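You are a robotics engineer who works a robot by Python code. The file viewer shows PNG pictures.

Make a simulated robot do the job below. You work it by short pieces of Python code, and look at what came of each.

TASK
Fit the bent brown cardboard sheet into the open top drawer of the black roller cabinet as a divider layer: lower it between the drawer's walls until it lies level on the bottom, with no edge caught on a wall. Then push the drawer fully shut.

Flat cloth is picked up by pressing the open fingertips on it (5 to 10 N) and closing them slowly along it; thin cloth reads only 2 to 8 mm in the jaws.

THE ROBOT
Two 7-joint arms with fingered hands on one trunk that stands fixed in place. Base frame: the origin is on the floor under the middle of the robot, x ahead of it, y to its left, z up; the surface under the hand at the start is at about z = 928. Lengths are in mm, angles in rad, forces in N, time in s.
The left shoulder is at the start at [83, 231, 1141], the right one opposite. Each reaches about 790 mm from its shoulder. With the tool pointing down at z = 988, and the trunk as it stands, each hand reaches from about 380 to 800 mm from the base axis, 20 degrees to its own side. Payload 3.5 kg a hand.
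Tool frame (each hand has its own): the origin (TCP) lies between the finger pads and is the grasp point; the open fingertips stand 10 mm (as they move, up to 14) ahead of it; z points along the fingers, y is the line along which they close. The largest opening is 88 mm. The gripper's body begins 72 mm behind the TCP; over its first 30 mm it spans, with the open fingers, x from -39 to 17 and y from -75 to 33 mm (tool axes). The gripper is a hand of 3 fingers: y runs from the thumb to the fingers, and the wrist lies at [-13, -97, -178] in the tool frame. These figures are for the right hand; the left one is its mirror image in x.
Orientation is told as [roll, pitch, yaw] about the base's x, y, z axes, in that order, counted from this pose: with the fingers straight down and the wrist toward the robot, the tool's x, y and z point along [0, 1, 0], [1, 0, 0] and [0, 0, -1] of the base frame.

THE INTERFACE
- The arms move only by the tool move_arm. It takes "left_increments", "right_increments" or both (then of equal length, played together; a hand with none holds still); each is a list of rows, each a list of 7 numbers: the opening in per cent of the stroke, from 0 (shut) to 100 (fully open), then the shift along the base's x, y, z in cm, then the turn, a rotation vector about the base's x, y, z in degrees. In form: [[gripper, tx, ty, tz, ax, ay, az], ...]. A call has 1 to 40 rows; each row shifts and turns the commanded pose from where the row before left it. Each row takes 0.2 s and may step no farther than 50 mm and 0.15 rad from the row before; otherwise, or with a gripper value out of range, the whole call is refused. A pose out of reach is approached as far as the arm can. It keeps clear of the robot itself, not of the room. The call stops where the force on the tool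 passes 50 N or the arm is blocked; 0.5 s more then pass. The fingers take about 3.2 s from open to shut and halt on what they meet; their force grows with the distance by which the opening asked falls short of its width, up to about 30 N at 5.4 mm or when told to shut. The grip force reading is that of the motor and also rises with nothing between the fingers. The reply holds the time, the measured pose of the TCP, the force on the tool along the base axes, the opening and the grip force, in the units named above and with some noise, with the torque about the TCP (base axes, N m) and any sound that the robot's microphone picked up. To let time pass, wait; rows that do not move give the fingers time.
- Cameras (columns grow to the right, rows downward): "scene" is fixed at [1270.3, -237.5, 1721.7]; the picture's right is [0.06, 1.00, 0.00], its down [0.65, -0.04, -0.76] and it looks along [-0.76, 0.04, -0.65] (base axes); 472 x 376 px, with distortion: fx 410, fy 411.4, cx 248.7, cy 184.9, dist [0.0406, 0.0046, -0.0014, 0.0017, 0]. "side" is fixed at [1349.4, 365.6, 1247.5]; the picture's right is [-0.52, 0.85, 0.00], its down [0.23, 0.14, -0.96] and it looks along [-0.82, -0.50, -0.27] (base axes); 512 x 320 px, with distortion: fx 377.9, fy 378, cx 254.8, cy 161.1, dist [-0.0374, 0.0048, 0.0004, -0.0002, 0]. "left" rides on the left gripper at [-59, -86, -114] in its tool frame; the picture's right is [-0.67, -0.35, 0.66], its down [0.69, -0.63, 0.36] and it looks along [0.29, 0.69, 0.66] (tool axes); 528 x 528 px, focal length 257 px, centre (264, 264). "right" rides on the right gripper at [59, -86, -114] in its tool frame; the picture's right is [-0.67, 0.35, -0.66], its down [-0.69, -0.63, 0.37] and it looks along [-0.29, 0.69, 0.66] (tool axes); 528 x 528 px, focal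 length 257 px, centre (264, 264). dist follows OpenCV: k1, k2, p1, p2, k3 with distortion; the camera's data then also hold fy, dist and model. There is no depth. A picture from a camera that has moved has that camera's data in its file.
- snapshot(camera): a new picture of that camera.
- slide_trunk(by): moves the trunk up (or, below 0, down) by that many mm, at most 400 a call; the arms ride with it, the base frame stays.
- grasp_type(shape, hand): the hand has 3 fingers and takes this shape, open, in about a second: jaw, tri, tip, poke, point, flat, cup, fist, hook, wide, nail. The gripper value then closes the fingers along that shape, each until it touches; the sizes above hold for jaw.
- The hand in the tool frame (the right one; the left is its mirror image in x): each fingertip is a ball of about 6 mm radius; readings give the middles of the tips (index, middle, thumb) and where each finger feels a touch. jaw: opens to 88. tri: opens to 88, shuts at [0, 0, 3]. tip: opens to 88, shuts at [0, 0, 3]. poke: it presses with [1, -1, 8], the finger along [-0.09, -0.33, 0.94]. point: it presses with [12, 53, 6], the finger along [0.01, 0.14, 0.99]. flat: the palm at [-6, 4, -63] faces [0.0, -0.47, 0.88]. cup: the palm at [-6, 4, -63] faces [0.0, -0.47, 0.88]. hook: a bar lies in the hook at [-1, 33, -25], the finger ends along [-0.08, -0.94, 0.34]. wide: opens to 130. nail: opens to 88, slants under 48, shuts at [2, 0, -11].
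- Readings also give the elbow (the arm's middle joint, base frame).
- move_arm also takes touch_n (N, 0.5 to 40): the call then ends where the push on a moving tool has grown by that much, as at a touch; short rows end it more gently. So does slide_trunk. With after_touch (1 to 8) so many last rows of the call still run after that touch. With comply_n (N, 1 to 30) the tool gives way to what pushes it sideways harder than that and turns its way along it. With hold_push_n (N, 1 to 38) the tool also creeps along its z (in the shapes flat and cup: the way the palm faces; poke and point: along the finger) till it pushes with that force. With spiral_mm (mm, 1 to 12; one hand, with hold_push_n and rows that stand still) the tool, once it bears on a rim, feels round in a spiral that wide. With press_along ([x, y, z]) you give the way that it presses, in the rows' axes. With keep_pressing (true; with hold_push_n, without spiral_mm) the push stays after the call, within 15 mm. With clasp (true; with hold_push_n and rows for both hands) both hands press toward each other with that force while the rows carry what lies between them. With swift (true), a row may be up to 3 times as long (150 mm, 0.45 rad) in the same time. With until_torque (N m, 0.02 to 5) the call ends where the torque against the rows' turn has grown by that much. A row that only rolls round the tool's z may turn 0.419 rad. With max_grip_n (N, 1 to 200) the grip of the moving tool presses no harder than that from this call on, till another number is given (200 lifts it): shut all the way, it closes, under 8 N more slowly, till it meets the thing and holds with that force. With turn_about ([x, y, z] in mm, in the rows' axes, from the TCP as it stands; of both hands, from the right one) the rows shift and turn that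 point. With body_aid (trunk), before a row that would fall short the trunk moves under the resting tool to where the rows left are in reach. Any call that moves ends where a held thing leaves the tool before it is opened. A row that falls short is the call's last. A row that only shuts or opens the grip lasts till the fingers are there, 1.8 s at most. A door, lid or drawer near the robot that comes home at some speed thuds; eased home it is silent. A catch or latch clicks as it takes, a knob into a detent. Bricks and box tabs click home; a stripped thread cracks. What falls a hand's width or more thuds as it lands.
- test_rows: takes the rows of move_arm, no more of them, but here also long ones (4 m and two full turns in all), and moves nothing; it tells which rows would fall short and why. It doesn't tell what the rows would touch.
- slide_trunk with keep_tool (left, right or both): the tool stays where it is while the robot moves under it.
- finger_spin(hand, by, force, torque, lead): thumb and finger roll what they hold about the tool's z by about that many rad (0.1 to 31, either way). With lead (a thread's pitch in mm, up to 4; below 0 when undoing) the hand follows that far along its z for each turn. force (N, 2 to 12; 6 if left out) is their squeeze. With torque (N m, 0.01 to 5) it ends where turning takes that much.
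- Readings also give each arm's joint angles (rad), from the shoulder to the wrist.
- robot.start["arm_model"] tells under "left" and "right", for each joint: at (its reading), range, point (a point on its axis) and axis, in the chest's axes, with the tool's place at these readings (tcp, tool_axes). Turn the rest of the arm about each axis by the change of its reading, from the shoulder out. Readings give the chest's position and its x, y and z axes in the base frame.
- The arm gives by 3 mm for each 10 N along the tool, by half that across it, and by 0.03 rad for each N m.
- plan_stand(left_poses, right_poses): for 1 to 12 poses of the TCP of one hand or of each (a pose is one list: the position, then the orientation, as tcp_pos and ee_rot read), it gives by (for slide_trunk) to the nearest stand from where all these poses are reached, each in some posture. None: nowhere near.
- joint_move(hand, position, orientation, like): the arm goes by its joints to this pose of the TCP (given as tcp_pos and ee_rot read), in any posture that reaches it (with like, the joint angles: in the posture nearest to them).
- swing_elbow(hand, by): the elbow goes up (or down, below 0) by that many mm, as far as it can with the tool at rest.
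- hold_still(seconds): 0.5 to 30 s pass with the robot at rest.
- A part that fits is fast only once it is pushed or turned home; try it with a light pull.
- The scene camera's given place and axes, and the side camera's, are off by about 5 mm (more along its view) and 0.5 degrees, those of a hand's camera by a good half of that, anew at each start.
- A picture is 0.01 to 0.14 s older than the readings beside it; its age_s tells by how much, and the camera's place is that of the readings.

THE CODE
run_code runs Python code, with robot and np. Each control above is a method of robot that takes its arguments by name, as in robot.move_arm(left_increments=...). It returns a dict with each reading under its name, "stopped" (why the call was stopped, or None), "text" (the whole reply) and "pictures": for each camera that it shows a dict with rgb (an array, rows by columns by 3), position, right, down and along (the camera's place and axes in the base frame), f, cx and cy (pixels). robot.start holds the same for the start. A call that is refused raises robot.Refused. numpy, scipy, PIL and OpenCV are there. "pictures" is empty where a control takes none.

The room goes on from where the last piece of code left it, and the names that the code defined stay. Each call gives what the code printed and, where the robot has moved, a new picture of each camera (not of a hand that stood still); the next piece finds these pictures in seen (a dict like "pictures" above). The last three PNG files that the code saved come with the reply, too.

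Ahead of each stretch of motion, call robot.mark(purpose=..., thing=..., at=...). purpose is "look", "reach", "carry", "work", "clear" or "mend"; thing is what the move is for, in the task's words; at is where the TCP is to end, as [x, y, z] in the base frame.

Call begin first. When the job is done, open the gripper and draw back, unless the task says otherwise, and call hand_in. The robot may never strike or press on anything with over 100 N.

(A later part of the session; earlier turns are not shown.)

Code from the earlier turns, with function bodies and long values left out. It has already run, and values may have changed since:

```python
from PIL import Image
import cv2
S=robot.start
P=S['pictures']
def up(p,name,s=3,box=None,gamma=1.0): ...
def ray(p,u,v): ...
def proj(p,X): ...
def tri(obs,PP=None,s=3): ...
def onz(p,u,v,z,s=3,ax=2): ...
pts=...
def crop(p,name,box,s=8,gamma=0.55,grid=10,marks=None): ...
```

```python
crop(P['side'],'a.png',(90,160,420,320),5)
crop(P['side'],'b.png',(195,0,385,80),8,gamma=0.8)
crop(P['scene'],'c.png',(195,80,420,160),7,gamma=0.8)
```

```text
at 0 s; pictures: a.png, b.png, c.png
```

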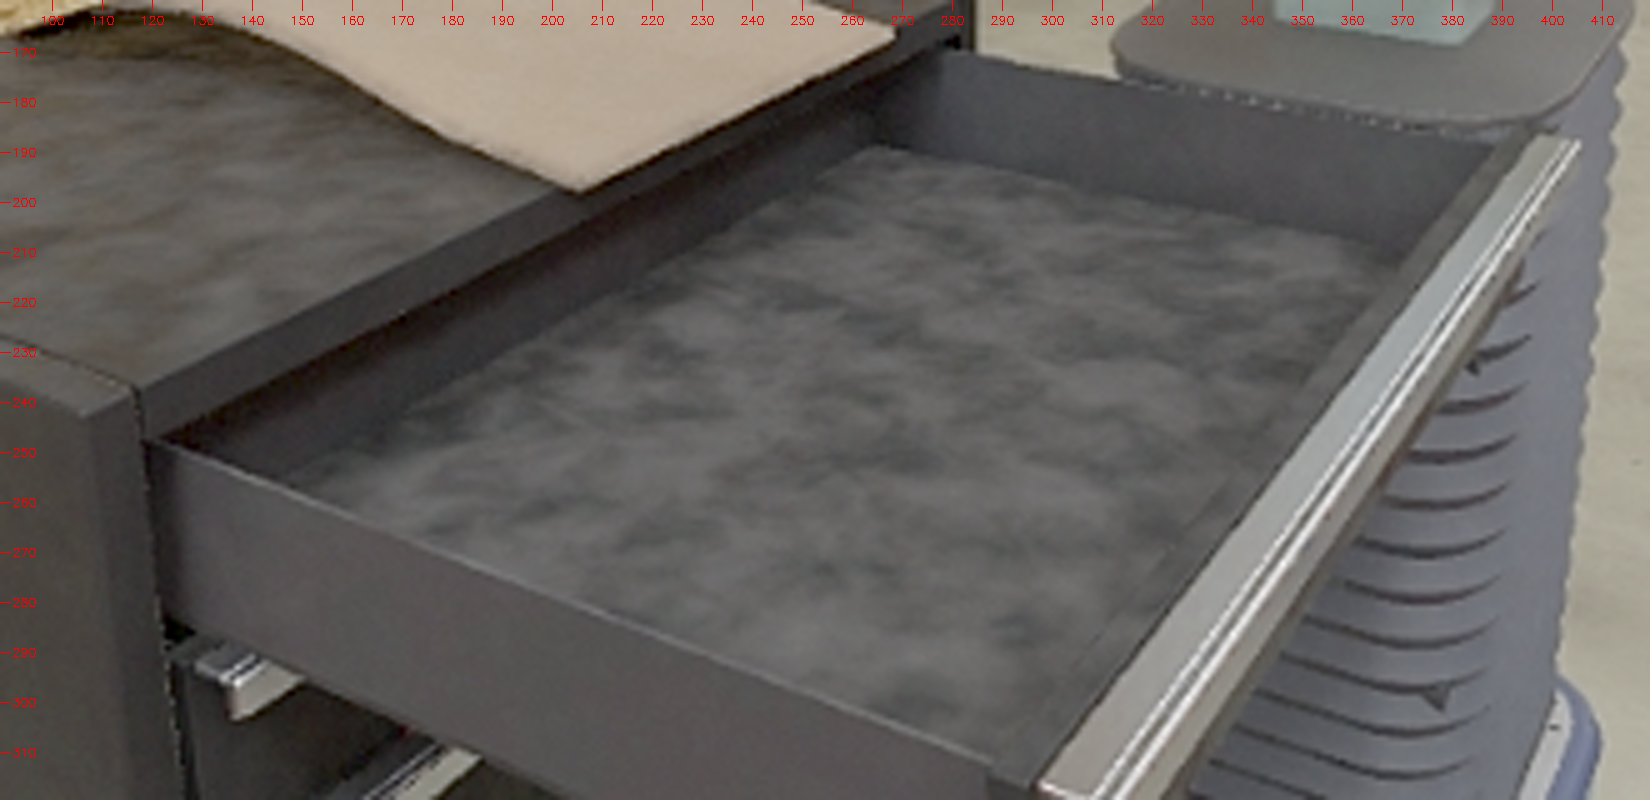

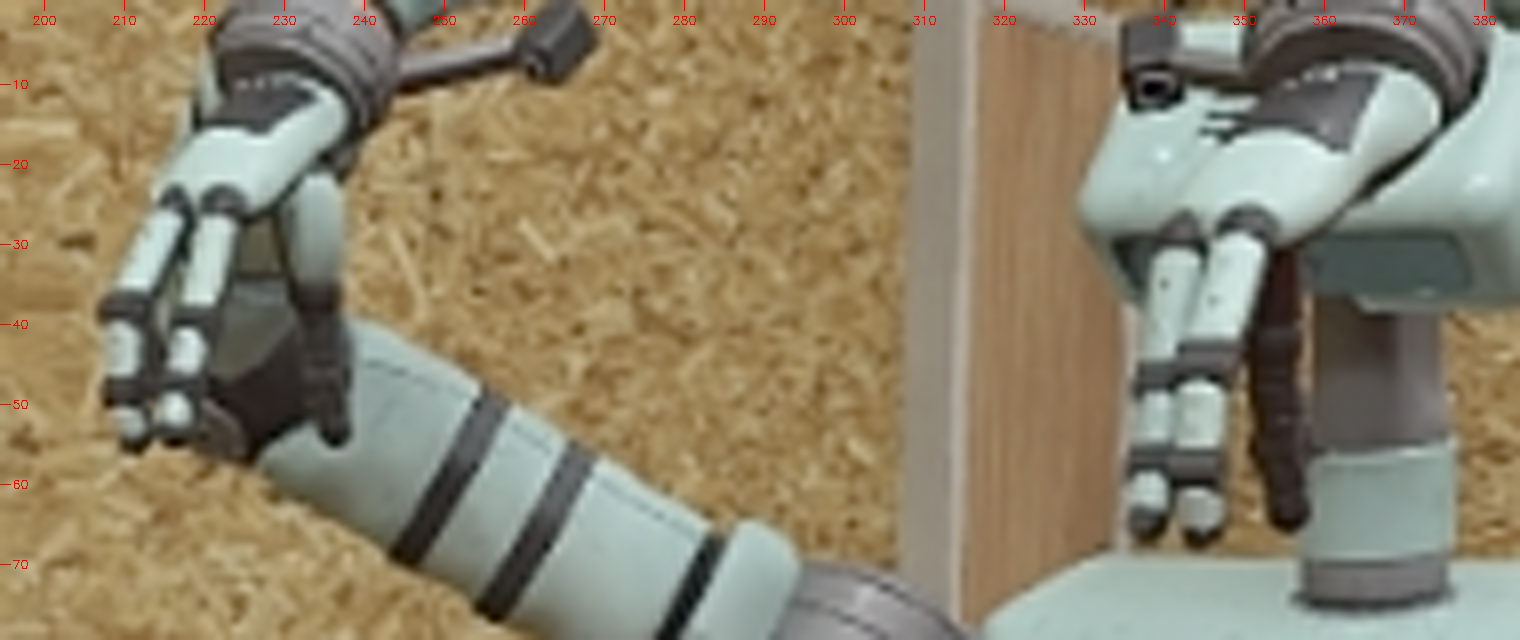

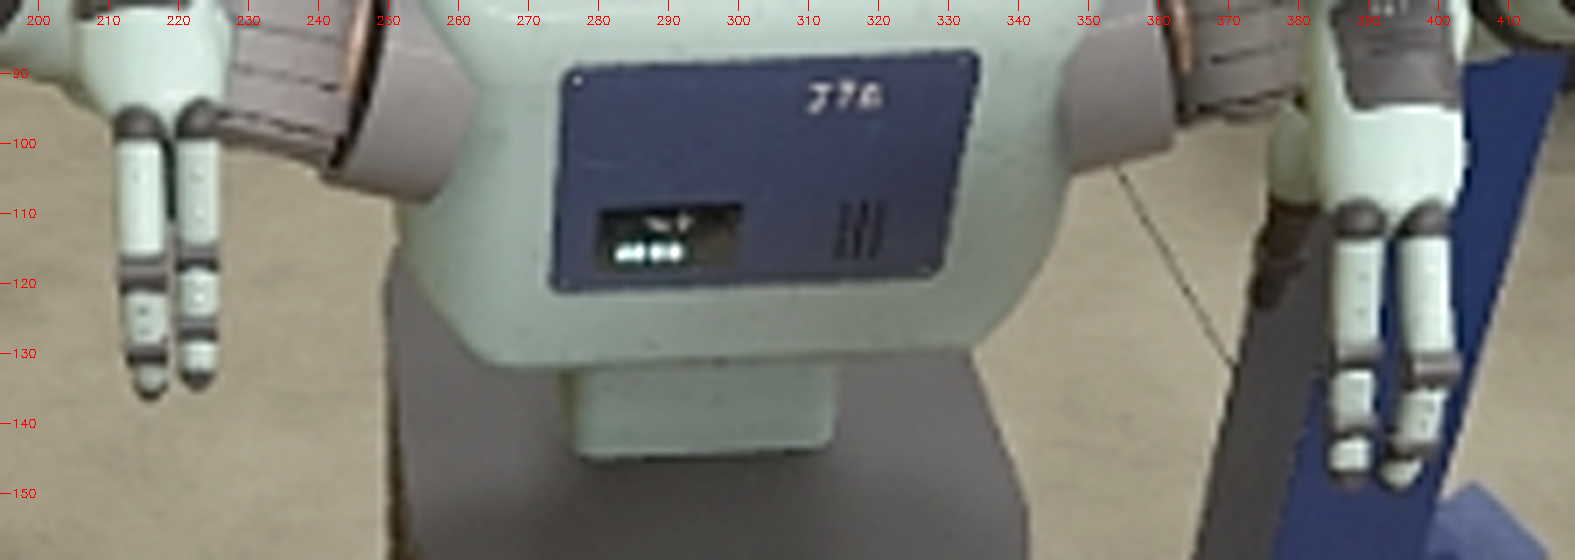

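```python
from scipy.spatial.transform import Rotation as Ro
from scipy.optimize import least_squares
R0=np.array([[0,1,0],[1,0,0],[0,0,-1.]]).T
def Rt(rpy): return Ro.from_euler('xyz',rpy).as_matrix()@R0
def rpy_of(R): return Ro.from_matrix(R@R0.T).as_euler('xyz')
def tips(r,h): return np.array(r[h+'_tcp_pos'])+np.array(r[h+'_fingertips'])@Rt(r[h+'_ee_rot']).T
TL=tips(S,'left');TR=tips(S,'right')
names=dict(cx0=278,cx1=964,cyf=-185,cyb=-630,cz=928,yaw=0,dx0=312,dx1=930,dyf=162,dyb=-230,dzt=892,dzb=820,hy=203,hz=896,hx0=298,hx1=940,czl=905,
 sx0=400,sx1=699,sy0=-171,sy1=-172,sz=931,tx0=405,tx1=700,ty0=-606,ty1=-604)
keys=list(names)
cams=['scene','side','left','right']
def camadj(p,d):
    q=dict(p);R=Ro.from_rotvec(d[3:]).as_matrix()
    q['position']=np.array(p['position'])+d[:3]
    for a in('right','down','along'): q[a]=R@np.array(p[a])
    return q
def c3(u,v): return (u/3,v/3)
def cr(u,v,s,x0,y0): return (u/s+x0,v/s+y0)
def res(x,verbose=False):
    g=dict(zip(keys,x)); D=x[len(keys):].reshape(4,6)
    C={c:camadj(P[c],D[i]) for i,c in enumerate(cams)}
    Rz=Ro.from_euler('z',g['yaw']).as_matrix(); c0=np.array([600,-185,0])
    W=lambda a,b,c:(Rz@(np.array([g.get(a,a),g.get(b,b),g.get(c,c)],float)-c0)+c0)
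    V=lambda a,b,c:np.array([g.get(a,a),g.get(b,b),g.get(c,c)],float)
    out=[]
    def pt(c,X,uv,s=0.5):
        e=(proj(C[c],X)[0]-np.array(uv)); out.extend(e/s)
        if verbose: print(c,np.round(X),e.round(1))
    def ln(c,A,B,uv,s=0.5):
        o,r=ray(C[c],*uv); n=np.cross(A-o,B-o); n/=np.linalg.norm(n); e=n@r*C[c]['f']; out.append(e/s)
        if verbose: print(c,'line',np.round(A),np.round(B),round(e,1))
    pt('scene',W('cx0','cyf','cz'),(247.9,174.25)); pt('scene',W('cx0','cyb','cz'),(100.7,180.4))
    ln('scene',W('cx0','cyb','cz'),W('cx1','cyb','cz'),(33.3,375.7)); ln('scene',W('cx0','cyf','cz'),W('cx1','cyf','cz'),(249.75,190))
    ln('scene',W('cx0','cyf','cz'),W('cx1','cyf','cz'),c3(794,1030),1)
    pt('scene',V('sx0','sy0','sz'),(255,200.1)); pt('scene',V('sx1','sy1','sz'),(263.9,286.7))
    pt('scene',V('tx0','ty0','sz'),(99.9,207.1)); pt('scene',V('tx1','ty1','sz'),(71.4,298))
    for uv in[(250,190),(360.6,185.1)]: ln('scene',W('dx0',0,'dzt'),W('dx0',100,'dzt'),uv)
    for uv in[(258.75,206.6),(356.5,202.5)]: ln('scene',W('dx0',0,'dzb'),W('dx0',100,'dzb'),uv)
    for uv in[(356.5,202.5),(393.1,299.75),(424,375.7)]: ln('scene',W(0,'dyf','dzb'),W(100,'dyf','dzb'),uv)
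    for uv in[(360.25,181.6),(399.75,275)]: ln('scene',W(0,'dyf','hz'),W(100,'dyf','hz'),uv)
    pt('scene',W('hx0','hy','hz'),(371.6,181.1))
    for X,uv in[(TR[0],(198,374)),(TR[1],(150,385)),(TL[0],(1349,473)),(TL[1],(1399,473)),(TL[2],(1267,293))]: pt('scene',X,cr(*uv,7,195,80))
    for X,uv in[(TR[0],(177,429)),(TR[1],(134,434)),(TR[2],(335,430)),(TL[0],(1147,521)),(TL[1],(1201,526)),(TL[2],(1290,511))]: pt('side',X,cr(*uv,8,195,0))
    pt('side',W('cx0','cyf','cz'),(285.1,157.6)); pt('side',V('sx0','sy0','sz'),(269.4,166.0)); pt('side',V('sx1','sy1','sz'),(205.7,197.8))
    s5=lambda u,v:cr(u,v,5,90,160)
    pt('side',W('cx1','cyf','cz'),s5(88,417))
    for uv in[s5(150,440),s5(990,765)]: ln('side',W('dx1',0,'dzt'),W('dx1',100,'dzt'),uv)
    for uv in[s5(950,52),s5(1495,142)]: ln('side',W('dx0',0,'dzt'),W('dx0',100,'dzt'),uv)
    pt('side',W('dx0','dyb','dzb'),s5(875,145),1); ln('side',W('dx0',0,'dzb'),W('dx0',100,'dzb'),s5(1370,247),1)
    ln('side',W(0,'dyb','dzb'),W(100,'dyb','dzb'),s5(285,480),1)
    ln('side',W(0,'cyf','czl'),W(100,'cyf','czl'),s5(165,435),1)
    pt('side',W('hx0','hy','hz'),s5(1582,142))
    pt('right',V('sx1','sy1','sz'),c3(479,731)); pt('left',V('sx1','sy1','sz'),c3(1447,492))
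    ln('right',V('sx1','sy1','sz'),V('sx0','sy0','sz'),c3(0,1157)); ln('left',V('sx1','sy1','sz'),V('sx0','sy0','sz'),c3(1584,548))
    ln('right',V('tx1','ty1','sz'),V('tx0','ty0','sz'),c3(912,1130));ln('right',V('tx1','ty1','sz'),V('tx0','ty0','sz'),c3(797,1584))
    pt('right',W('cx1','cyf','cz'),c3(681,572)); pt('left',W('cx1','cyf','cz'),c3(1126,350))
    ln('left',W('cx1','cyf','cz'),W('cx1','cyb','cz'),c3(1455,0)); ln('left',W('cx1','cyf','cz'),W('cx0','cyf','cz'),c3(1458,477))
    ln('right',W('cx1','cyf','cz'),W('cx0','cyf','cz'),c3(497,741))
    for uv in[c3(946,1085),c3(827,1584)]: ln('right',W('cx1','cyb','cz'),W('cx0','cyb','cz'),uv)
    pt('right',W('hx1','hy','hz'),c3(272,210)); pt('left',W('hx1','hy','hz'),c3(809,750))
    for uv in[c3(308,267),c3(636,606)]: ln('right',W('dx1',0,'dzt'),W('dx1',100,'dzt'),uv)
    for uv in[c3(847,729),c3(1178,395)]: ln('left',W('dx1',0,'dzt'),W('dx1',100,'dzt'),uv)
    ln('left',W('dx1',0,'dzb'),W('dx1',100,'dzb'),c3(1245,427),1)
    ln('left',W(0,'dyf','dzb'),W(100,'dyf','dzb'),c3(1478,1584),1)
    ln('right',W(0,'dyf','dzb'),W(100,'dyf','dzb'),c3(0,405),1)
    for i,c in enumerate(cams):
        k=1 if i<2 else 0.6
        out.extend(D[i,:3]/(4*k)); out.extend(D[i,3:]/(0.007*k))
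    out.append((g['cz']-928)/4)
    return np.array(out)
x0=np.r_[list(names.values()),np.zeros(24)]
sol=least_squares(res,x0,x_scale=np.r_[[1 if k!='yaw' else .002 for k in keys],np.tile([1,1,1,.002,.002,.002],4)])
G=dict(zip(keys,sol.x)); sd=np.sqrt(np.diag(np.linalg.inv(sol.jac.T@sol.jac)))
for k,s in zip(keys,sd): print(k,round(G[k],3),round(s,3))
DC=dict(zip(cams,sol.x[len(keys):].reshape(4,6))); print({k:v.round(4) for k,v in DC.items()})
_=res(sol.x,True)
```

```text
cx0 273.218 2.902
cx1 966.805 1.55
cyf -189.276 1.001
cyb -645.314 1.97
cz 926.807 1.256
yaw -0.003 0.002
dx0 308.973 2.844
dx1 928.365 1.604
dyf 161.998 1.296
dyb -246.627 3.488
dzt 893.863 1.316
dzb 818.303 2.029
hy 197.794 1.336
hz 899.22 1.928
hx0 299.024 3.586
hx1 938.692 2.733
czl 904.445 2.705
sx0 398.951 2.418
sx1 699.394 1.187
sy0 -176.098 1.149
sy1 -177.763 1.031
sz 930.951 1.155
tx0 396.908 3.182
tx1 698.048 2.209
ty0 -619.562 2.197
ty1 -618.149 1.982
{'scene': array([ 4.2643e+00, -5.4473e+00,  1.2131e+01, -7.0000e-03, -4.0000e-04,
       -3.8000e-03]), 'side': array([-2.2739e+00, -4.9918e+00,  1.8572e+00, -4.8000e-03, -1.4000e-03,
        5.7000e-03]), 'left': array([ 0.7223,  0.1314,  0.8927, -0.0018,  0.001 ,  0.0056]), 'right': array([-2.1390e+00, -1.9367e+00, -1.5618e+00,  4.2000e-03, -6.0000e-04,
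        2.9000e-03])}
scene [ 273. -188.  927.] [0.5 0.1]
scene [ 272. -644.  927.] [0.  0.1]
scene line [ 272. -644.  927.] [ 965. -647.  927.] -0.3
scene line [ 273. -188.  927.] [ 967. -190.  927.] 0.0
scene line [ 273. -188.  927.] [ 967. -190.  927.] -0.7
scene [ 399. -176.  931.] [0.1 0.2]
scene [ 699. -178.  931.] [-0.   0.5]
scene [ 397. -620.  931.] [-0.1 -0. ]
scene [ 698. -618.  931.] [0.1 0. ]
scene line [310.   1. 894.] [310. 101. 894.] 0.3
scene line [310.   1. 894.] [310. 101. 894.] 0.2
scene line [310.   1. 818.] [310. 101. 818.] -0.4
scene line [310.   1. 818.] [310. 101. 818.] -0.1
scene line [  1. 164. 818.] [101. 164. 818.] 0.1
scene line [  1. 164. 818.] [101. 164. 818.] 0.8
scene line [  1. 164. 818.] [101. 164. 818.] -0.1
scene line [  1. 164. 899.] [101. 164. 899.] -0.2
scene line [  1. 164. 899.] [101. 164. 899.] -0.5
scene [300. 199. 899.] [-0.3 -0. ]
scene [ 541. -256. 1257.] [-0.4 -0.3]
scene [ 543. -270. 1255.] [-0.  -0.5]
scene [ 583.   88. 1233.] [ 0.1 -0.5]
scene [ 583.  103. 1230.] [-0.1  0.3]
scene [ 484.   93. 1233.] [ 0.3 -0. ]
side [ 541. -256. 1257.] [-0.7  0.3]
side [ 543. -270. 1255.] [0.  0.3]
side [ 443. -260. 1258.] [-0.3 -0.3]
side [ 583.   88. 1233.] [ 0.2 -0.3]
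side [ 583.  103. 1230.] [0.4 0.5]
side [ 484.   93. 1233.] [-0.4  0. ]
side [ 273. -188.  927.] [0.4 0.2]
side [ 399. -176.  931.] [0.5 0.3]
side [ 699. -178.  931.] [ 0.4 -0.8]
side [ 967. -190.  927.] [-0.2 -0.3]
side line [929.  -1. 894.] [929.  99. 894.] -0.1
side line [929.  -1. 894.] [929.  99. 894.] -0.0
side line [310.   1. 894.] [310. 101. 894.] 0.3
side line [310.   1. 894.] [310. 101. 894.] -0.2
side [ 309. -246.  818.] [-0.1  0. ]
side line [310.   1. 818.] [310. 101. 818.] 0.3
side line [  -0. -245.  818.] [ 100. -245.  818.] 0.1
side line [  -0. -187.  904.] [ 100. -188.  904.] -0.0
side [300. 199. 899.] [-0.3  0. ]
right [ 699. -178.  931.] [-0.   0.4]
left [ 699. -178.  931.] [-0.2  0. ]
right line [ 699. -178.  931.] [ 399. -176.  931.] 0.3
left line [ 699. -178.  931.] [ 399. -176.  931.] 0.2
right line [ 698. -618.  931.] [ 397. -620.  931.] 0.2
right line [ 698. -618.  931.] [ 397. -620.  931.] -0.1
right [ 967. -190.  927.] [-0.3 -0.3]
left [ 967. -190.  927.] [-0.   0.1]
left line [ 967. -190.  927.] [ 965. -647.  927.] -0.2
left line [ 967. -190.  927.] [ 273. -188.  927.] 0.5
right line [ 967. -190.  927.] [ 273. -188.  927.] 0.2
right line [ 965. -647.  927.] [ 272. -644.  927.] -0.0
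right line [ 965. -647.  927.] [ 272. -644.  927.] -0.3
right [940. 197. 899.] [ 0.1 -0.4]
left [940. 197. 899.] [-0.   0.3]
right line [929.  -1. 894.] [929.  99. 894.] -0.0
right line [929.  -1. 894.] [929.  99. 894.] 0.2
left line [929.  -1. 894.] [929.  99. 894.] 0.2
left line [929.  -1. 894.] [929.  99. 894.] -0.2
left line [929.  -1. 818.] [929.  99. 818.] -0.3
left line [  1. 164. 818.] [101. 164. 818.] 0.1
right line [  1. 164. 818.] [101. 164. 818.] -0.5
at 0 s; pictures: none, as the robot has not moved
```

```python
C={c:camadj(P[c],DC[c]) for c in cams}
def onp(p,uv,val,ax=2):
    o,r=ray(p,*uv); return (o+r*(val-o[ax])/r[ax])
def tri2(obs):
    A=np.zeros((3,3));b=np.zeros(3);L=[]
    for p,uv in obs:
        o,r=ray(p,*uv); M=np.eye(3)-np.outer(r,r);A+=M;b+=M@o;L.append((o,M))
    X=np.linalg.solve(A,b)
    return X,[round(float(np.linalg.norm(M@(X-o))),1) for o,M in L]
im=P['scene']['rgb'].astype(float); m=im[...,0]
prof=[]
for u in range(102,254,6):
    col=m[184:230,u]; hi=np.median(col[-15:]); lo=np.median(col[:4]); a=np.clip((col-lo)/(hi-lo),0,1); i=np.argmax(a>0.5)
    v=184+i+2-a[i-2:i+2].sum()
    X=onp(C['scene'],(u+.5,v),398,0); prof.append(X); print(X.round(1))
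for u in range(76,263,8):
    col=m[270:310,u]; hi=col.max(); 
    a=np.clip((col-20)/(hi-20),0,1); i=len(a)-np.argmax(a[::-1]>0.5)
    v=270+i-2+a[i-2:i+1].sum()
    print('far',onp(C['scene'],(u+.5,v),699,0).round(1))
RR=Rt(S['right_ee_rot']);RL=Rt(S['left_ee_rot'])
sc=lambda u,v:(C['scene'],cr(u,v,7,195,80)); si=lambda u,v:(C['side'],cr(u,v,8,195,0)); rc=lambda u,v:(C['right'],c3(u,v))
for n,o in dict(iMCP=[sc(200,118),si(224,203)],iPIP=[sc(197,257),si(192,318)],iDIP=[sc(197,328),si(180,386)],mMCP=[sc(137,125),si(177,203)],mPIP=[sc(143,275),si(128,305)],mDIP=[sc(147,358),si(124,392)],
   tMCP=[si(315,297),rc(865,1030)],tIP=[si(326,378),rc(722,1125)],tCMC=[si(315,175),rc(1125,860)]).items():
    X,e=tri2(o); print(n,((X-S['right_tcp_pos'])@RR).round(1),e)
```

```text
[ 398.  -610.9  934.6]
[ 398.  -592.1  943.8]
[ 398.  -573.9  950.9]
[ 398.  -555.8  958.1]
[ 398.  -538.1  963.8]
[ 398.  -520.8  967.6]
[ 398.  -503.4  972.2]
[ 398.  -486.4  974.8]
[ 398.  -469.5  976.9]
[ 398.  -452.7  977.9]
[ 398.  -436.   978.8]
[ 398.  -419.5  977.6]
[ 398.  -403.   976.2]
[ 398.  -386.4  974.8]
[ 398.  -369.9  972.1]
[ 398.  -353.4  968.7]
[ 398.  -336.9  964.7]
[ 398.  -320.3  960. ]
[ 398.  -303.7  954.5]
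[ 398.  -286.8  951. ]
[ 398.  -269.9  945.8]
[ 398.  -252.9  941.7]
[ 398.  -235.7  939.3]
[ 398.  -218.4  937.1]
[ 398.  -201.1  934.1]
[ 398.  -183.7  931.6]
far [ 699.  -605.5  936.1]
far [ 699.  -585.3  945.8]
far [ 699.  -565.8  953.4]
far [ 699.  -546.6  960.2]
far [ 699.  -527.7  965.9]
far [ 699.  -509.2  970.3]
far [ 699.  -491.   973.4]
far [ 699.  -473.1  975. ]
far [ 699.  -454.9  978.5]
far [ 699.  -437.2  978.6]
far [ 699.  -419.3  980.5]
far [ 699.  -401.9  978.3]
far [ 699.  -384.4  975.9]
far [ 699.  -367.   972.4]
far [ 699.  -349.4  969. ]
far [ 699.  -331.8  964.5]
far [ 699.  -314.1  958.5]
far [ 699.  -296.3  953.1]
far [ 699.  -278.1  949.4]
far [ 699.  -260.   943.5]
far [ 699.  -241.6  940.8]
far [ 699. -223.  938.]
far [ 699.  -204.4  934.9]
far [ 699.  -185.7  932.1]
iMCP [  9.7  23.7 -69.2] [0.0, 0.0]
iPIP [  7.1  39.6 -32.9] [0.5, 0.5]
iDIP [  5.9  45.3 -11.9] [0.3, 0.3]
mMCP [ -8.2  25.8 -69.5] [0.7, 0.7]
mPIP [ -8.3  53.6 -36.6] [1.1, 1.1]
mDIP [-8.9 56.4 -9.8] [0.9, 0.9]
tMCP [  4.5 -34.8 -41.9] [0.5, 0.5]
tIP [  2.3 -44.  -15.4] [0.7, 0.7]
tCMC [ 10.9 -26.8 -80.5] [0.5, 0.5]
at 0 s; pictures: none, as the robot has not moved
```

```python
def Rypr(psi,p,r=0):
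    psi,p,r=np.radians([psi,p,r])
    z=np.array([np.cos(p)*np.cos(psi),np.cos(p)*np.sin(psi),-np.sin(p)])
    y=np.array([-np.sin(p)*np.cos(psi),-np.sin(p)*np.sin(psi),-np.cos(p)])
    return np.c_[np.cross(y,z),y,z]@Ro.from_euler('z',r).as_matrix()
AM=S['arm_model']
def fk(h,q,st=S):
    m=AM[h];R=np.eye(3);t=np.zeros(3);pts=[]
    for i in range(7):
        p=np.array(m['point'][i]);a=np.array(m['axis'][i]);pts.append(R@p+t)
        Ri=Ro.from_rotvec(a/np.linalg.norm(a)*(q[i]-m['at'][i])).as_matrix()
        t=t+R@(p-Ri@p);R=R@Ri
    Cx=np.array(st['chest axes']).T;c=np.array(st['chest position'])
    return Cx@(R@m['tcp']+t)+c,Cx@R@np.array(m['tool_axes']).T,np.array(pts)@Cx.T+c
def ik(h,X,R,q0,st=S):
    lo,hi=np.array(AM[h]['range']).T
    def f(q):
        x,r,_=fk(h,q,st); return np.r_[(x-X),200*Ro.from_matrix(r@R.T).as_rotvec(),2*(q-q0)]
    s=least_squares(f,np.clip(q0,lo+1e-3,hi-1e-3),bounds=(lo,hi)); return s.x,np.linalg.norm(s.fun[:6])
def rows_from(poses,grips,X0,R0_):
    rows=[];X=np.array(X0,float);R=R0_
    for (x,r),g in zip(poses,grips):
        rows.append([float(g)]+list((np.array(x)-X)/10)+list(np.degrees(Ro.from_matrix(r@R.T).as_rotvec())))
        X=np.array(x,float);R=r
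    return [[round(float(a),4) for a in r] for r in rows]
way=[(492.6,-260,1259,180,90),(385,-500,1030,40,20),(428,-465,976,40,10),(428,-465,1030,40,-3),(450,-230,1030,-5,-3),(540,100,1030,-50,-3),(540,100,900,-50,5),(540,42,867,-50,10),(510,100,875,-20,30)]
q=np.array(S['right_joint angles']);poses=[]
for a,b in zip(way[:-1],way[1:]):
    for t in np.linspace(0,1,5)[1:]:
        w=np.array(a)*(1-t)+np.array(b)*t
        q,e=ik('right',w[:3],Rypr(*w[3:]),q);poses.append((w[:3],Rypr(*w[3:])))
    print(b,q.round(2),round(e,1),fk('right',q)[2][[3,5]].round())
r=robot.test_rows(right_increments=rows_from(poses,[30]*40,S['right_tcp_pos'],RR));print(r['text'])
```

```text
(385, -500, 1030, 40, 20) [ 2.13  2.36 -1.98  1.87 -1.44  1.42 -1.28] 0.0 [[  -7. -520. 1172.]
 [ 274. -576. 1182.]]
(428, -465, 976, 40, 10) [ 2.31  2.29 -2.38  1.87 -1.22  1.01 -1.26] 0.0 [[  18. -527. 1157.]
 [ 299. -557. 1102.]]
(428, -465, 1030, 40, -3) [ 2.4   2.41 -2.33  1.86 -1.1   1.07 -1.37] 0.0 [[  -3. -522. 1130.]
 [ 280. -573. 1118.]]
(450, -230, 1030, -5, -3) [ 2.62  0.96 -2.57  2.51 -2.82  1.23  2.1 ] 35.6 [[ 260. -336. 1366.]
 [ 307. -182. 1128.]]
(540, 100, 1030, -50, -3) [ 2.1  -0.4  -1.8   0.32 -2.61  2.22  1.11] 4.5 [[ 272.    3. 1141.]
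 [ 428.  243. 1118.]]
(540, 100, 900, -50, 5) [ 1.79 -0.4  -1.57  0.38 -2.84  2.04  1.34] 12.2 [[ 284.  -14. 1080.]
 [ 432.  224. 1017.]]
(540, 42, 867, -50, 10) [ 1.7  -0.13 -1.58  0.8  -2.85  2.1   1.47] 0.0 [[ 337.  -80. 1077.]
 [ 448.  171.  993.]]
(510, 100, 875, -20, 30) [ 1.65  0.06 -1.37  1.22 -2.7   1.91  1.25] 0.0 [[ 364. -132. 1084.]
 [ 415.  148. 1048.]]
right hand would fall short: row 15, 16, 17, 18, 19, 20, 21, 22, 23, 24, 25, 26, 27, 28, 29, 30, 31, 32 (row 15: joint 4 at its end (1 is at the shoulder); short by 56.0 mm and 0.192 rad; another posture of the arm reaches the last pose; with body_aid the robot looks for a place from which the rows are in reach)
right fingertips at the last pose, as now bent (base frame): [[485.0, 105.0, 833.0], [491.0, 118.0, 832.0], [533.0, 93.0, 919.0]]
at 0 s; pictures: scene, side
```

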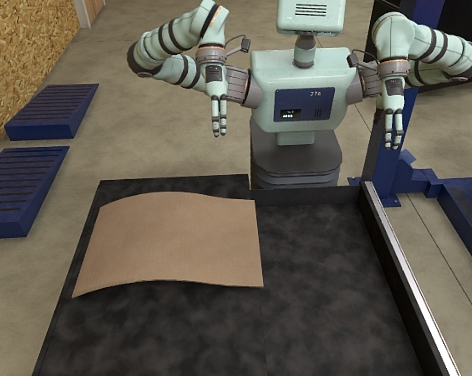

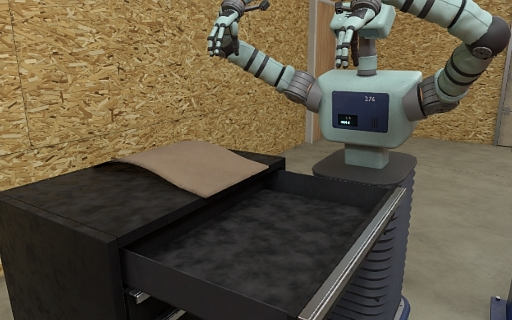

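```python
def test_way(way,h='right',n=4,st=None,pr=True):
    st=st or S
    q=np.array(st[h+'_joint angles']);poses=[]
    for a,b in zip(way[:-1],way[1:]):
        for t in np.linspace(0,1,n+1)[1:]:
            w=np.array(a)*(1-t)+np.array(b)*t
            q,e=ik(h,w[:3],Rypr(*w[3:]),q,st);poses.append((w[:3],Rypr(*w[3:])))
        if pr: print(len(poses),b,q.round(2),round(e,1),fk(h,q,st)[2][[3,5]].round().tolist())
    r=robot.test_rows(**{h+'_increments':rows_from(poses,[30]*40,st[h+'_tcp_pos'],Rt(st[h+'_ee_rot']))});print(r['text'])
for ps in (45,55,65):
    way=[(492.6,-260,1259,180,90),(385,-510,1030,ps,20),(428,-470,976,ps,10),(428,-470,1030,ps,-3),(570,-250,1030,ps-40,-3),(490,95,1030,ps-90,-3),(490,95,900,ps-90,5),(490,42,867,ps-90,10),(470,105,875,-10,30)]
    test_way(way)
print('left, option A')
way=[(534,93,1234,-180,90),(549,-100,960,-90,10),(549,-180,930,-90,0),(549,-170,1030,-90,-8),(540,-60,1030,-45,-8),(500,-15,1030,0,-8),(500,-15,850,0,10)]
test_way(way,'left')
```

```text
4 (385, -510, 1030, 45, 20) [ 2.1   2.31 -1.99  1.77 -1.39  1.47 -1.45] 0.0 [[4.0, -522.0, 1179.0], [281.0, -596.0, 1182.0]]
8 (428, -470, 976, 45, 10) [ 2.27  2.23 -2.38  1.79 -1.09  1.06 -1.45] 0.0 [[31.0, -529.0, 1170.0], [307.0, -573.0, 1102.0]]
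12 (428, -470, 1030, 45, -3) [ 2.36  2.33 -2.34  1.77 -0.97  1.14 -1.57] 0.0 [[12.0, -526.0, 1148.0], [290.0, -590.0, 1118.0]]
16 (570, -250, 1030, 5, -3) [ 1.87  1.46 -1.81  2.25 -2.86  1.06  1.34] 0.4 [[241.0, -477.0, 1224.0], [387.0, -253.0, 1118.0]]
20 (490, 95, 1030, -45, -3) [ 2.28 -0.19 -1.85  0.95 -2.36  2.2   1.46] 0.1 [[293.0, -27.0, 1213.0], [370.0, 233.0, 1118.0]]
24 (490, 95, 900, -45, 5) [ 1.97 -0.27 -1.86  0.85 -2.42  2.02  1.63] 0.0 [[307.0, -30.0, 1127.0], [380.0, 223.0, 1012.0]]
28 (490, 42, 867, -45, 10) [ 1.89 -0.05 -1.83  1.18 -2.46  1.95  1.81] 0.0 [[348.0, -87.0, 1130.0], [387.0, 163.0, 993.0]]
32 (470, 105, 875, -10, 30) [ 1.85  0.13 -1.61  1.47 -2.36  1.63  1.48] 0.0 [[370.0, -136.0, 1142.0], [368.0, 136.0, 1048.0]]
right hand would fall short: row 17, 20, 21, 22, 23, 24, 25 (row 17: joint 5 at its end (1 is at the shoulder); short by 80.0 mm and 0.192 rad; another posture of the arm reaches the last pose; with body_aid the robot looks for a place from which the rows are in reach)
right fingertips at the last pose, as now bent (base frame): [[445.0, 105.0, 833.0], [448.0, 119.0, 831.0], [494.0, 102.0, 919.0]]
4 (385, -510, 1030, 55, 20) [ 2.02  2.23 -1.97  1.66 -1.3   1.55 -1.72] 0.0 [[25.0, -525.0, 1194.0], [298.0, -612.0, 1182.0]]
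8 (428, -470, 976, 55, 10) [ 2.09  2.09 -2.31  1.67 -0.88  1.16 -1.79] 0.0 [[63.0, -529.0, 1197.0], [327.0, -592.0, 1102.0]]
12 (428, -470, 1030, 55, -3) [ 2.16  2.16 -2.3   1.63 -0.73  1.28 -1.93] 0.0 [[47.0, -529.0, 1187.0], [313.0, -612.0, 1118.0]]
16 (570, -250, 1030, 15, -3) [ 1.75  1.56 -1.7   2.23 -2.74  0.8   1.19] 0.1 [[218.0, -494.0, 1212.0], [390.0, -285.0, 1118.0]]
20 (490, 95, 1030, -35, -3) [ 2.4  -0.11 -1.93  1.2  -2.15  1.91  1.65] 0.0 [[287.0, -37.0, 1251.0], [348.0, 210.0, 1118.0]]
24 (490, 95, 900, -35, 5) [ 2.11 -0.21 -1.98  1.09 -2.21  1.77  1.8 ] 0.0 [[311.0, -36.0, 1166.0], [359.0, 202.0, 1012.0]]
28 (490, 42, 867, -35, 10) [ 2.04 -0.03 -1.98  1.35 -2.26  1.68  1.95] 0.0 [[344.0, -83.0, 1169.0], [368.0, 143.0, 993.0]]
32 (470, 105, 875, -10, 30) [ 2.    0.12 -1.77  1.46 -2.13  1.43  1.59] 0.0 [[361.0, -120.0, 1179.0], [368.0, 136.0, 1048.0]]
right hand would fall short: row 17, 18, 20, 21, 22, 23, 24 (row 17: joint 5 at its end (1 is at the shoulder); short by 41.0 mm and 0.105 rad; another posture of the arm reaches the last pose; with body_aid the robot looks for a place from which the rows are in reach)
right fingertips at the last pose, as now bent (base frame): [[445.0, 105.0, 833.0], [448.0, 119.0, 832.0], [494.0, 102.0, 919.0]]
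4 (385, -510, 1030, 65, 20) [ 1.92  2.14 -1.93  1.56 -1.25  1.65 -1.98] 0.0 [[49.0, -526.0, 1207.0], [317.0, -626.0, 1182.0]]
8 (428, -470, 976, 65, 10) [ 1.88  1.97 -2.17  1.55 -0.79  1.32 -2.08] 0.0 [[95.0, -527.0, 1209.0], [350.0, -608.0, 1102.0]]
12 (428, -470, 1030, 65, -3) [ 1.91  2.   -2.16  1.48 -0.63  1.49 -2.23] 0.0 [[87.0, -528.0, 1208.0], [339.0, -630.0, 1117.0]]
16 (570, -250, 1030, 25, -3) [ 2.41  1.43 -2.57  2.14  0.19 -0.34 -1.11] 0.2 [[219.0, -459.0, 1289.0], [399.0, -316.0, 1117.0]]
20 (490, 95, 1030, -25, -3) [ 2.54 -0.06 -2.02  1.4   2.11 -1.61 -0.37] 0.0 [[269.0, -41.0, 1286.0], [330.0, 184.0, 1118.0]]
24 (490, 95, 900, -25, 5) [ 2.27 -0.19 -2.11  1.29  1.97 -1.46 -0.34] 0.0 [[298.0, -30.0, 1206.0], [343.0, 178.0, 1012.0]]
28 (490, 42, 867, -25, 10) [ 2.23 -0.06 -2.16  1.5   1.84 -1.33 -0.28] 0.0 [[322.0, -63.0, 1213.0], [352.0, 120.0, 993.0]]
32 (470, 105, 875, -10, 30) [ 2.14  0.08 -1.91  1.46  1.92 -1.23 -0.79] 0.0 [[345.0, -100.0, 1211.0], [368.0, 136.0, 1048.0]]
right hand would fall short: row 17, 18, 19, 20 (row 17: joint 5 at its end (1 is at the shoulder); short by 10.0 mm and 0.017 rad; another posture of the arm reaches the last pose; with body_aid the robot looks for a place from which the rows are in reach)
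right fingertips at the last pose, as now bent (base frame): [[445.0, 105.0, 833.0], [448.0, 119.0, 832.0], [494.0, 102.0, 919.0]]
left, option A
4 (549, -100, 960, -90, 10) [ 1.65  0.64 -1.43  1.39  2.32 -0.9   2.67] 0.0 [[380.0, 295.0, 1131.0], [536.0, 58.0, 1086.0]]
8 (549, -180, 930, -90, 0) [ 1.53  0.39 -1.34  1.17  2.29 -0.76  2.49] 0.0 [[380.0, 234.0, 1074.0], [536.0, -2.0, 1027.0]]
12 (549, -170, 1030, -90, -8) [ 1.59  0.51 -1.23  1.3   2.37 -0.77  2.54] 0.0 [[383.0, 263.0, 1106.0], [536.0, 19.0, 1101.0]]
16 (540, -60, 1030, -45, -8) [ 2.48  0.52 -2.39  2.02  2.78  0.68  2.6 ] 0.0 [[314.0, 208.0, 1336.0], [397.0, 65.0, 1101.0]]
20 (500, -15, 1030, 0, -8) [ 2.62  0.24 -2.57  2.3   2.86  1.36  2.85] 91.8 [[282.0, 123.0, 1345.0], [317.0, 85.0, 1062.0]]
24 (500, -15, 850, 0, 10) [ 2.21  0.16 -2.57  2.04  2.86  1.13  2.96] 86.8 [[352.0, 128.0, 1233.0], [339.0, 79.0, 950.0]]
left hand would fall short: row 18, 19, 20, 21, 22, 23, 24 (row 18: joint 3, 5 at its end (1 is at the shoulder); short by 14.0 mm and 0.209 rad; another posture of the arm reaches the last pose; with body_aid the robot looks for a place from which the rows are in reach)
left fingertips at the last pose, as now bent (base frame): [[493.0, -8.0, 802.0], [494.0, -22.0, 801.0], [509.0, -13.0, 900.0]]
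at 0 s; pictures: scene, side
```

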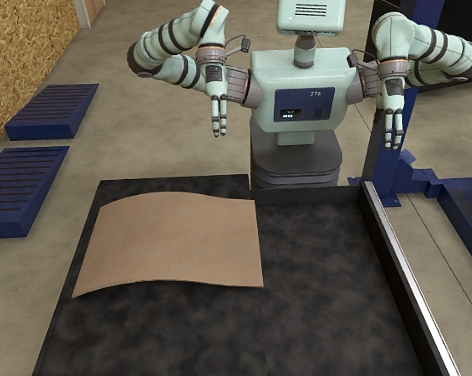

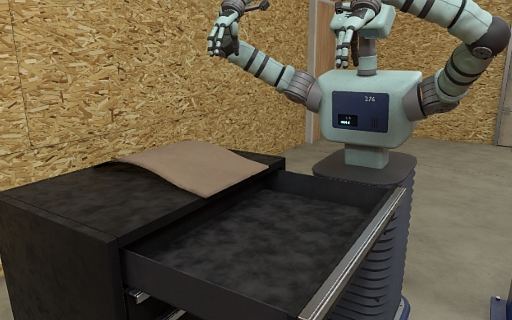

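```python
def tw(way,n=4,left=True,st=None):
    st=st or S;poses=[]
    for a,b in zip(way[:-1],way[1:]):
        for t in np.linspace(0,1,n+1)[1:]:
            w=np.array(a)*(1-t)+np.array(b)*t; poses.append((w[:3],Rypr(*w[3:])))
    kw=dict(right_increments=rows_from(poses,[30]*40,st['right_tcp_pos'],Rt(st['right_ee_rot'])))
    if left: kw['left_increments']=[[100,1,8,-3,0,0,0]]*4+[[100,0,0,0,0,0,0]]*(len(poses)-4)
    r=robot.test_rows(**kw)
    return [l[:230] for l in r['text'].split('\n') if 'fingertips' not in l]
for ps in (45,55):
  for mid in [(650,-250,ps-20),(650,-250,ps-45),(650,-250,ps-70),(570,-250,ps-70),(570,-250,ps-15)]:
    way=[(492.6,-260,1259,180,90),(385,-510,1030,ps,20),(428,-470,976,ps,10),(428,-470,1030,ps,-3),(mid[0],mid[1],1030,mid[2],-3),(600,-50,1030,(mid[2]+ps-90)/2,-3),(490,95,1000,ps-90,-3),(490,95,900,ps-90,5),(490,42,867,ps-90,10),(470,105,875,-10,30)]
    print(ps,mid,tw(way))
```

```text
45 (650, -250, 25) ["right hand would fall short: row 22, 24, 25, 26, 27, 28 (row 22: the arm would meet the robot's body; short by 27.0 mm and 0.087 rad; another posture of the arm reaches the last pose; with body_aid the robot looks for a place from"]
45 (650, -250, 0) ["right hand would fall short: row 23, 24, 25, 26, 27, 28, 29, 30 (row 23: the arm would meet the robot's body; short by 23.0 mm and 0.052 rad; another posture of the arm reaches the last pose; with body_aid the robot looks for a pl"]
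45 (650, -250, -25) ["right hand would fall short: row 23, 24, 25, 26, 27, 28, 29 (row 23: the arm would meet the robot's body; short by 35.0 mm and 0.035 rad; another posture of the arm reaches the last pose; with body_aid the robot looks for a place "]
45 (570, -250, -25) ['right hand would fall short: row 15, 16, 17, 18, 19, 23, 24, 25, 26, 27, 28, 29 (row 15: joint 5 at its end (1 is at the shoulder); short by 19.0 mm and 0.087 rad; another posture of the arm reaches the last pose; with body_aid th']
45 (570, -250, 30) ["right hand would fall short: row 23, 24, 25, 26, 27, 28, 29 (row 23: the arm would meet the robot's body; short by 12.0 mm and 0.035 rad; another posture of the arm reaches the last pose; with body_aid the robot looks for a place "]
55 (650, -250, 35) ["right hand would fall short: row 22, 24 (row 22: the arm would meet the robot's body; short by 8.0 mm and 0.035 rad; another posture of the arm reaches the last pose; with body_aid the robot looks for a place from which the rows a"]
55 (650, -250, 10) ["right hand would fall short: row 24, 25, 26, 27, 28 (row 24: the arm would meet the robot's body; short by 44.0 mm and 0.087 rad; another posture of the arm reaches the last pose; with body_aid the robot looks for a place from whi"]
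55 (650, -250, -15) ["right hand would fall short: row 24, 25, 26, 27, 28 (row 24: the arm would meet the robot's body; short by 45.0 mm and 0.035 rad; another posture of the arm reaches the last pose; with body_aid the robot looks for a place from whi"]
55 (570, -250, -15) ['right hand would fall short: row 16, 17, 23, 24, 25, 26, 27, 28 (row 16: joint 5 at its end (1 is at the shoulder); short by 53.0 mm and 0.262 rad; another posture of the arm reaches the last pose; with body_aid the robot looks fo']
55 (570, -250, 40) ["right hand would fall short: row 23, 24 (row 23: the arm would meet the robot's body; short by 44.0 mm and 0.157 rad; another posture of the arm reaches the last pose; with body_aid the robot looks for a place from which the rows "]
at 0 s; pictures: scene, side
```

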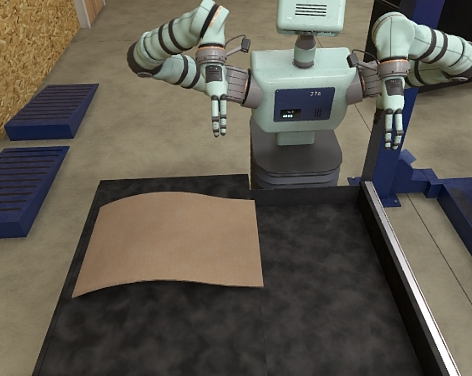

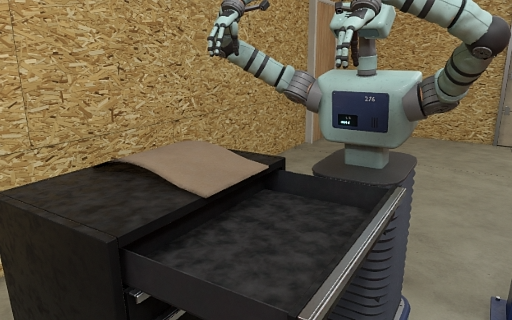

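```python
def tw(way,ns,left=True,st=None):
    st=st or S;poses=[]
    for a,b,n in zip(way[:-1],way[1:],ns):
        for t in np.linspace(0,1,n+1)[1:]:
            w=np.array(a)*(1-t)+np.array(b)*t; poses.append((w[:3],Rypr(*w[3:])))
    kw=dict(right_increments=rows_from(poses,[30]*40,st['right_tcp_pos'],Rt(st['right_ee_rot'])))
    if left: kw['left_increments']=[[100,1,8,-3,0,0,0]]*4+[[100,0,0,0,0,0,0]]*(len(poses)-4)
    r=robot.test_rows(**kw)
    return [l[:170] for l in r['text'].split('\n') if 'fingertips' not in l]
ns=[4,1,1,6,6,6,6,4,3]
print(np.cumsum(ns))
for ps in (40,48):
 for X in (470,510):
  for (y,z,p) in [(81,1060,4),(70,1085,10),(62,1100,15),(54,1120,20)]:
    way=[(492.6,-260,1259,180,90),(385,-520,1030,ps,20),(428,-480,976,ps,10),(440,-470,1030,ps,-5),(590,-260,1040,ps-15,-5),(570,-40,(1040+z)/2,ps-50,(p-5)/2),(X,y,z,ps-90,p),(X,y,z-115,ps-90,p),(X,40,865,ps-90,10),(X-15,90,875,-25,28)]
    print(ps,X,(y,z,p),tw(way,ns))
```

```text
[ 4  5  6 12 18 24 30 34 37]
40 470 (81, 1060, 4) ["right hand would fall short: row 23, 24, 25, 26, 27, 28, 29, 30, 31 (row 23: the arm would meet the robot's body; short by 17.0 mm and 0.07 rad; another posture of the ar"]
40 470 (70, 1085, 10) ["right hand would fall short: row 23, 24, 25, 26, 27, 29 (row 23: the arm would meet the robot's body; short by 6.0 mm and 0.035 rad; another posture of the arm reaches th"]
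40 470 (62, 1100, 15) ["right hand would fall short: row 24 (row 24: the arm would meet the robot's body; short by 19.0 mm and 0.087 rad; another posture of the arm reaches the last pose; with b"]
40 470 (54, 1120, 20) ['every row is in reach']
40 510 (81, 1060, 4) ["right hand would fall short: row 23, 24, 25, 26, 27, 28, 29, 30, 31, 32 (row 23: the arm would meet the robot's body; short by 22.0 mm and 0.122 rad; another posture of t"]
40 510 (70, 1085, 10) ["right hand would fall short: row 23, 24, 25, 26, 27, 28, 29, 30 (row 23: the arm would meet the robot's body; short by 6.0 mm and 0.035 rad; another posture of the arm re"]
40 510 (62, 1100, 15) ["right hand would fall short: row 24 (row 24: the arm would meet the robot's body; short by 21.0 mm and 0.122 rad; another posture of the arm reaches the last pose; with b"]
40 510 (54, 1120, 20) ["right hand would fall short: row 24 (row 24: the arm would meet the robot's body; short by 10.0 mm and 0.052 rad; another posture of the arm reaches the last pose; with b"]
48 470 (81, 1060, 4) ["right hand would fall short: row 22, 24, 25, 26 (row 22: the arm would meet the robot's body; short by 13.0 mm and 0.07 rad; another posture of the arm reaches the last p"]
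48 470 (70, 1085, 10) ["right hand would fall short: row 23 (row 23: the arm would meet the robot's body; short by 21.0 mm and 0.105 rad; another posture of the arm reaches the last pose; with b"]
48 470 (62, 1100, 15) ["right hand would fall short: row 24 (row 24: the arm would meet the robot's body; short by 25.0 mm and 0.122 rad; another posture of the arm reaches the last pose; with b"]
48 470 (54, 1120, 20) ["right hand would fall short: row 26 (row 26: the arm would meet the robot's body; short by 15.0 mm and 0.0 rad; another posture of the arm reaches the last pose; with bod"]
48 510 (81, 1060, 4) ["right hand would fall short: row 22, 24, 25, 26, 27 (row 22: the arm would meet the robot's body; short by 14.0 mm and 0.087 rad; another posture of the arm reaches the l"]
48 510 (70, 1085, 10) ["right hand would fall short: row 23 (row 23: the arm would meet the robot's body; short by 20.0 mm and 0.122 rad; another posture of the arm reaches the last pose; with b"]
48 510 (62, 1100, 15) ["right hand would fall short: row 23 (row 23: the arm would meet the robot's body; short by 7.0 mm and 0.052 rad; another posture of the arm reaches the last pose; with bo"]
48 510 (54, 1120, 20) ["right hand would fall short: row 24 (row 24: the arm would meet the robot's body; short by 10.0 mm and 0.052 rad; another posture of the arm reaches the last pose; with b"]
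at 0 s; pictures: scene, side
```

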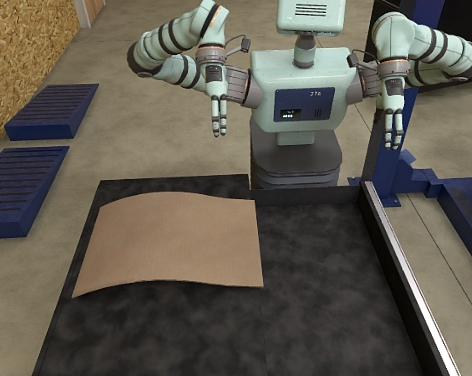

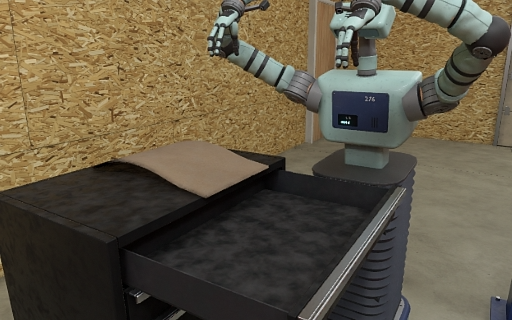

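```python
ns=[4,1,1,6,6,6,6,4,3]
print(np.cumsum(ns))
for dl in (0,10,20):
  gy=186*np.tan(np.radians(dl))*0.5
  for zc in (990,1060):
    way=[(492.6,-260,1259,180,90),(549+gy,120,960,90+dl,10),(549+gy,210,915,90+dl,5),(549+gy,175,zc,90+dl,-10),(560,80,zc,45+dl,-10),(510,15-gy,zc,dl,-10),(510,15-gy,900,dl,-5),(510,15-gy,856,dl,10),(500,15-gy,850,dl,30),(450,15-gy,860,dl,35)]
    print(dl,zc,tw(way,ns))
def pose(w): return list(map(float,w[:3]))+list(map(float,rpy_of(Rypr(*w[3:]))))
print(robot.plan_stand(left_poses=[pose(w) for w in [(549,-210,915,-90,5),(549,-175,1000,-90,-10),(560,-80,1000,-45,-10),(510,-15,1000,0,-10),(510,-15,856,0,10),(450,-15,860,0,35)]])['text'])
print(robot.plan_stand(right_poses=[pose(w) for w in [(428,-480,976,40,10),(470,81,1060,-50,4),(470,81,945,-50,4),(470,40,865,-50,10)]])['text'])
```

```text
[ 4  5  6 12 18 24 30 34 37]
0 990 ['every row is in reach']
0 1060 ["right hand would fall short: row 18 (row 18: the arm would meet the robot's body; short by 6.0 mm and 0.07 rad; another posture of the arm reaches the last pose; with bod"]
10 990 ['every row is in reach']
10 1060 ['every row is in reach']
20 990 ['right hand would fall short: row 5, 6 (row 5: the arm is stretched; short by 69.0 mm and 0.07 rad; another posture of the arm reaches the last pose; with body_aid the rob']
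20 1060 ['right hand would fall short: row 5, 6 (row 5: the arm is stretched; short by 69.0 mm and 0.07 rad; another posture of the arm reaches the last pose; with body_aid the rob']
by: -100.0
by: None
at 0 s; pictures: scene, side
```

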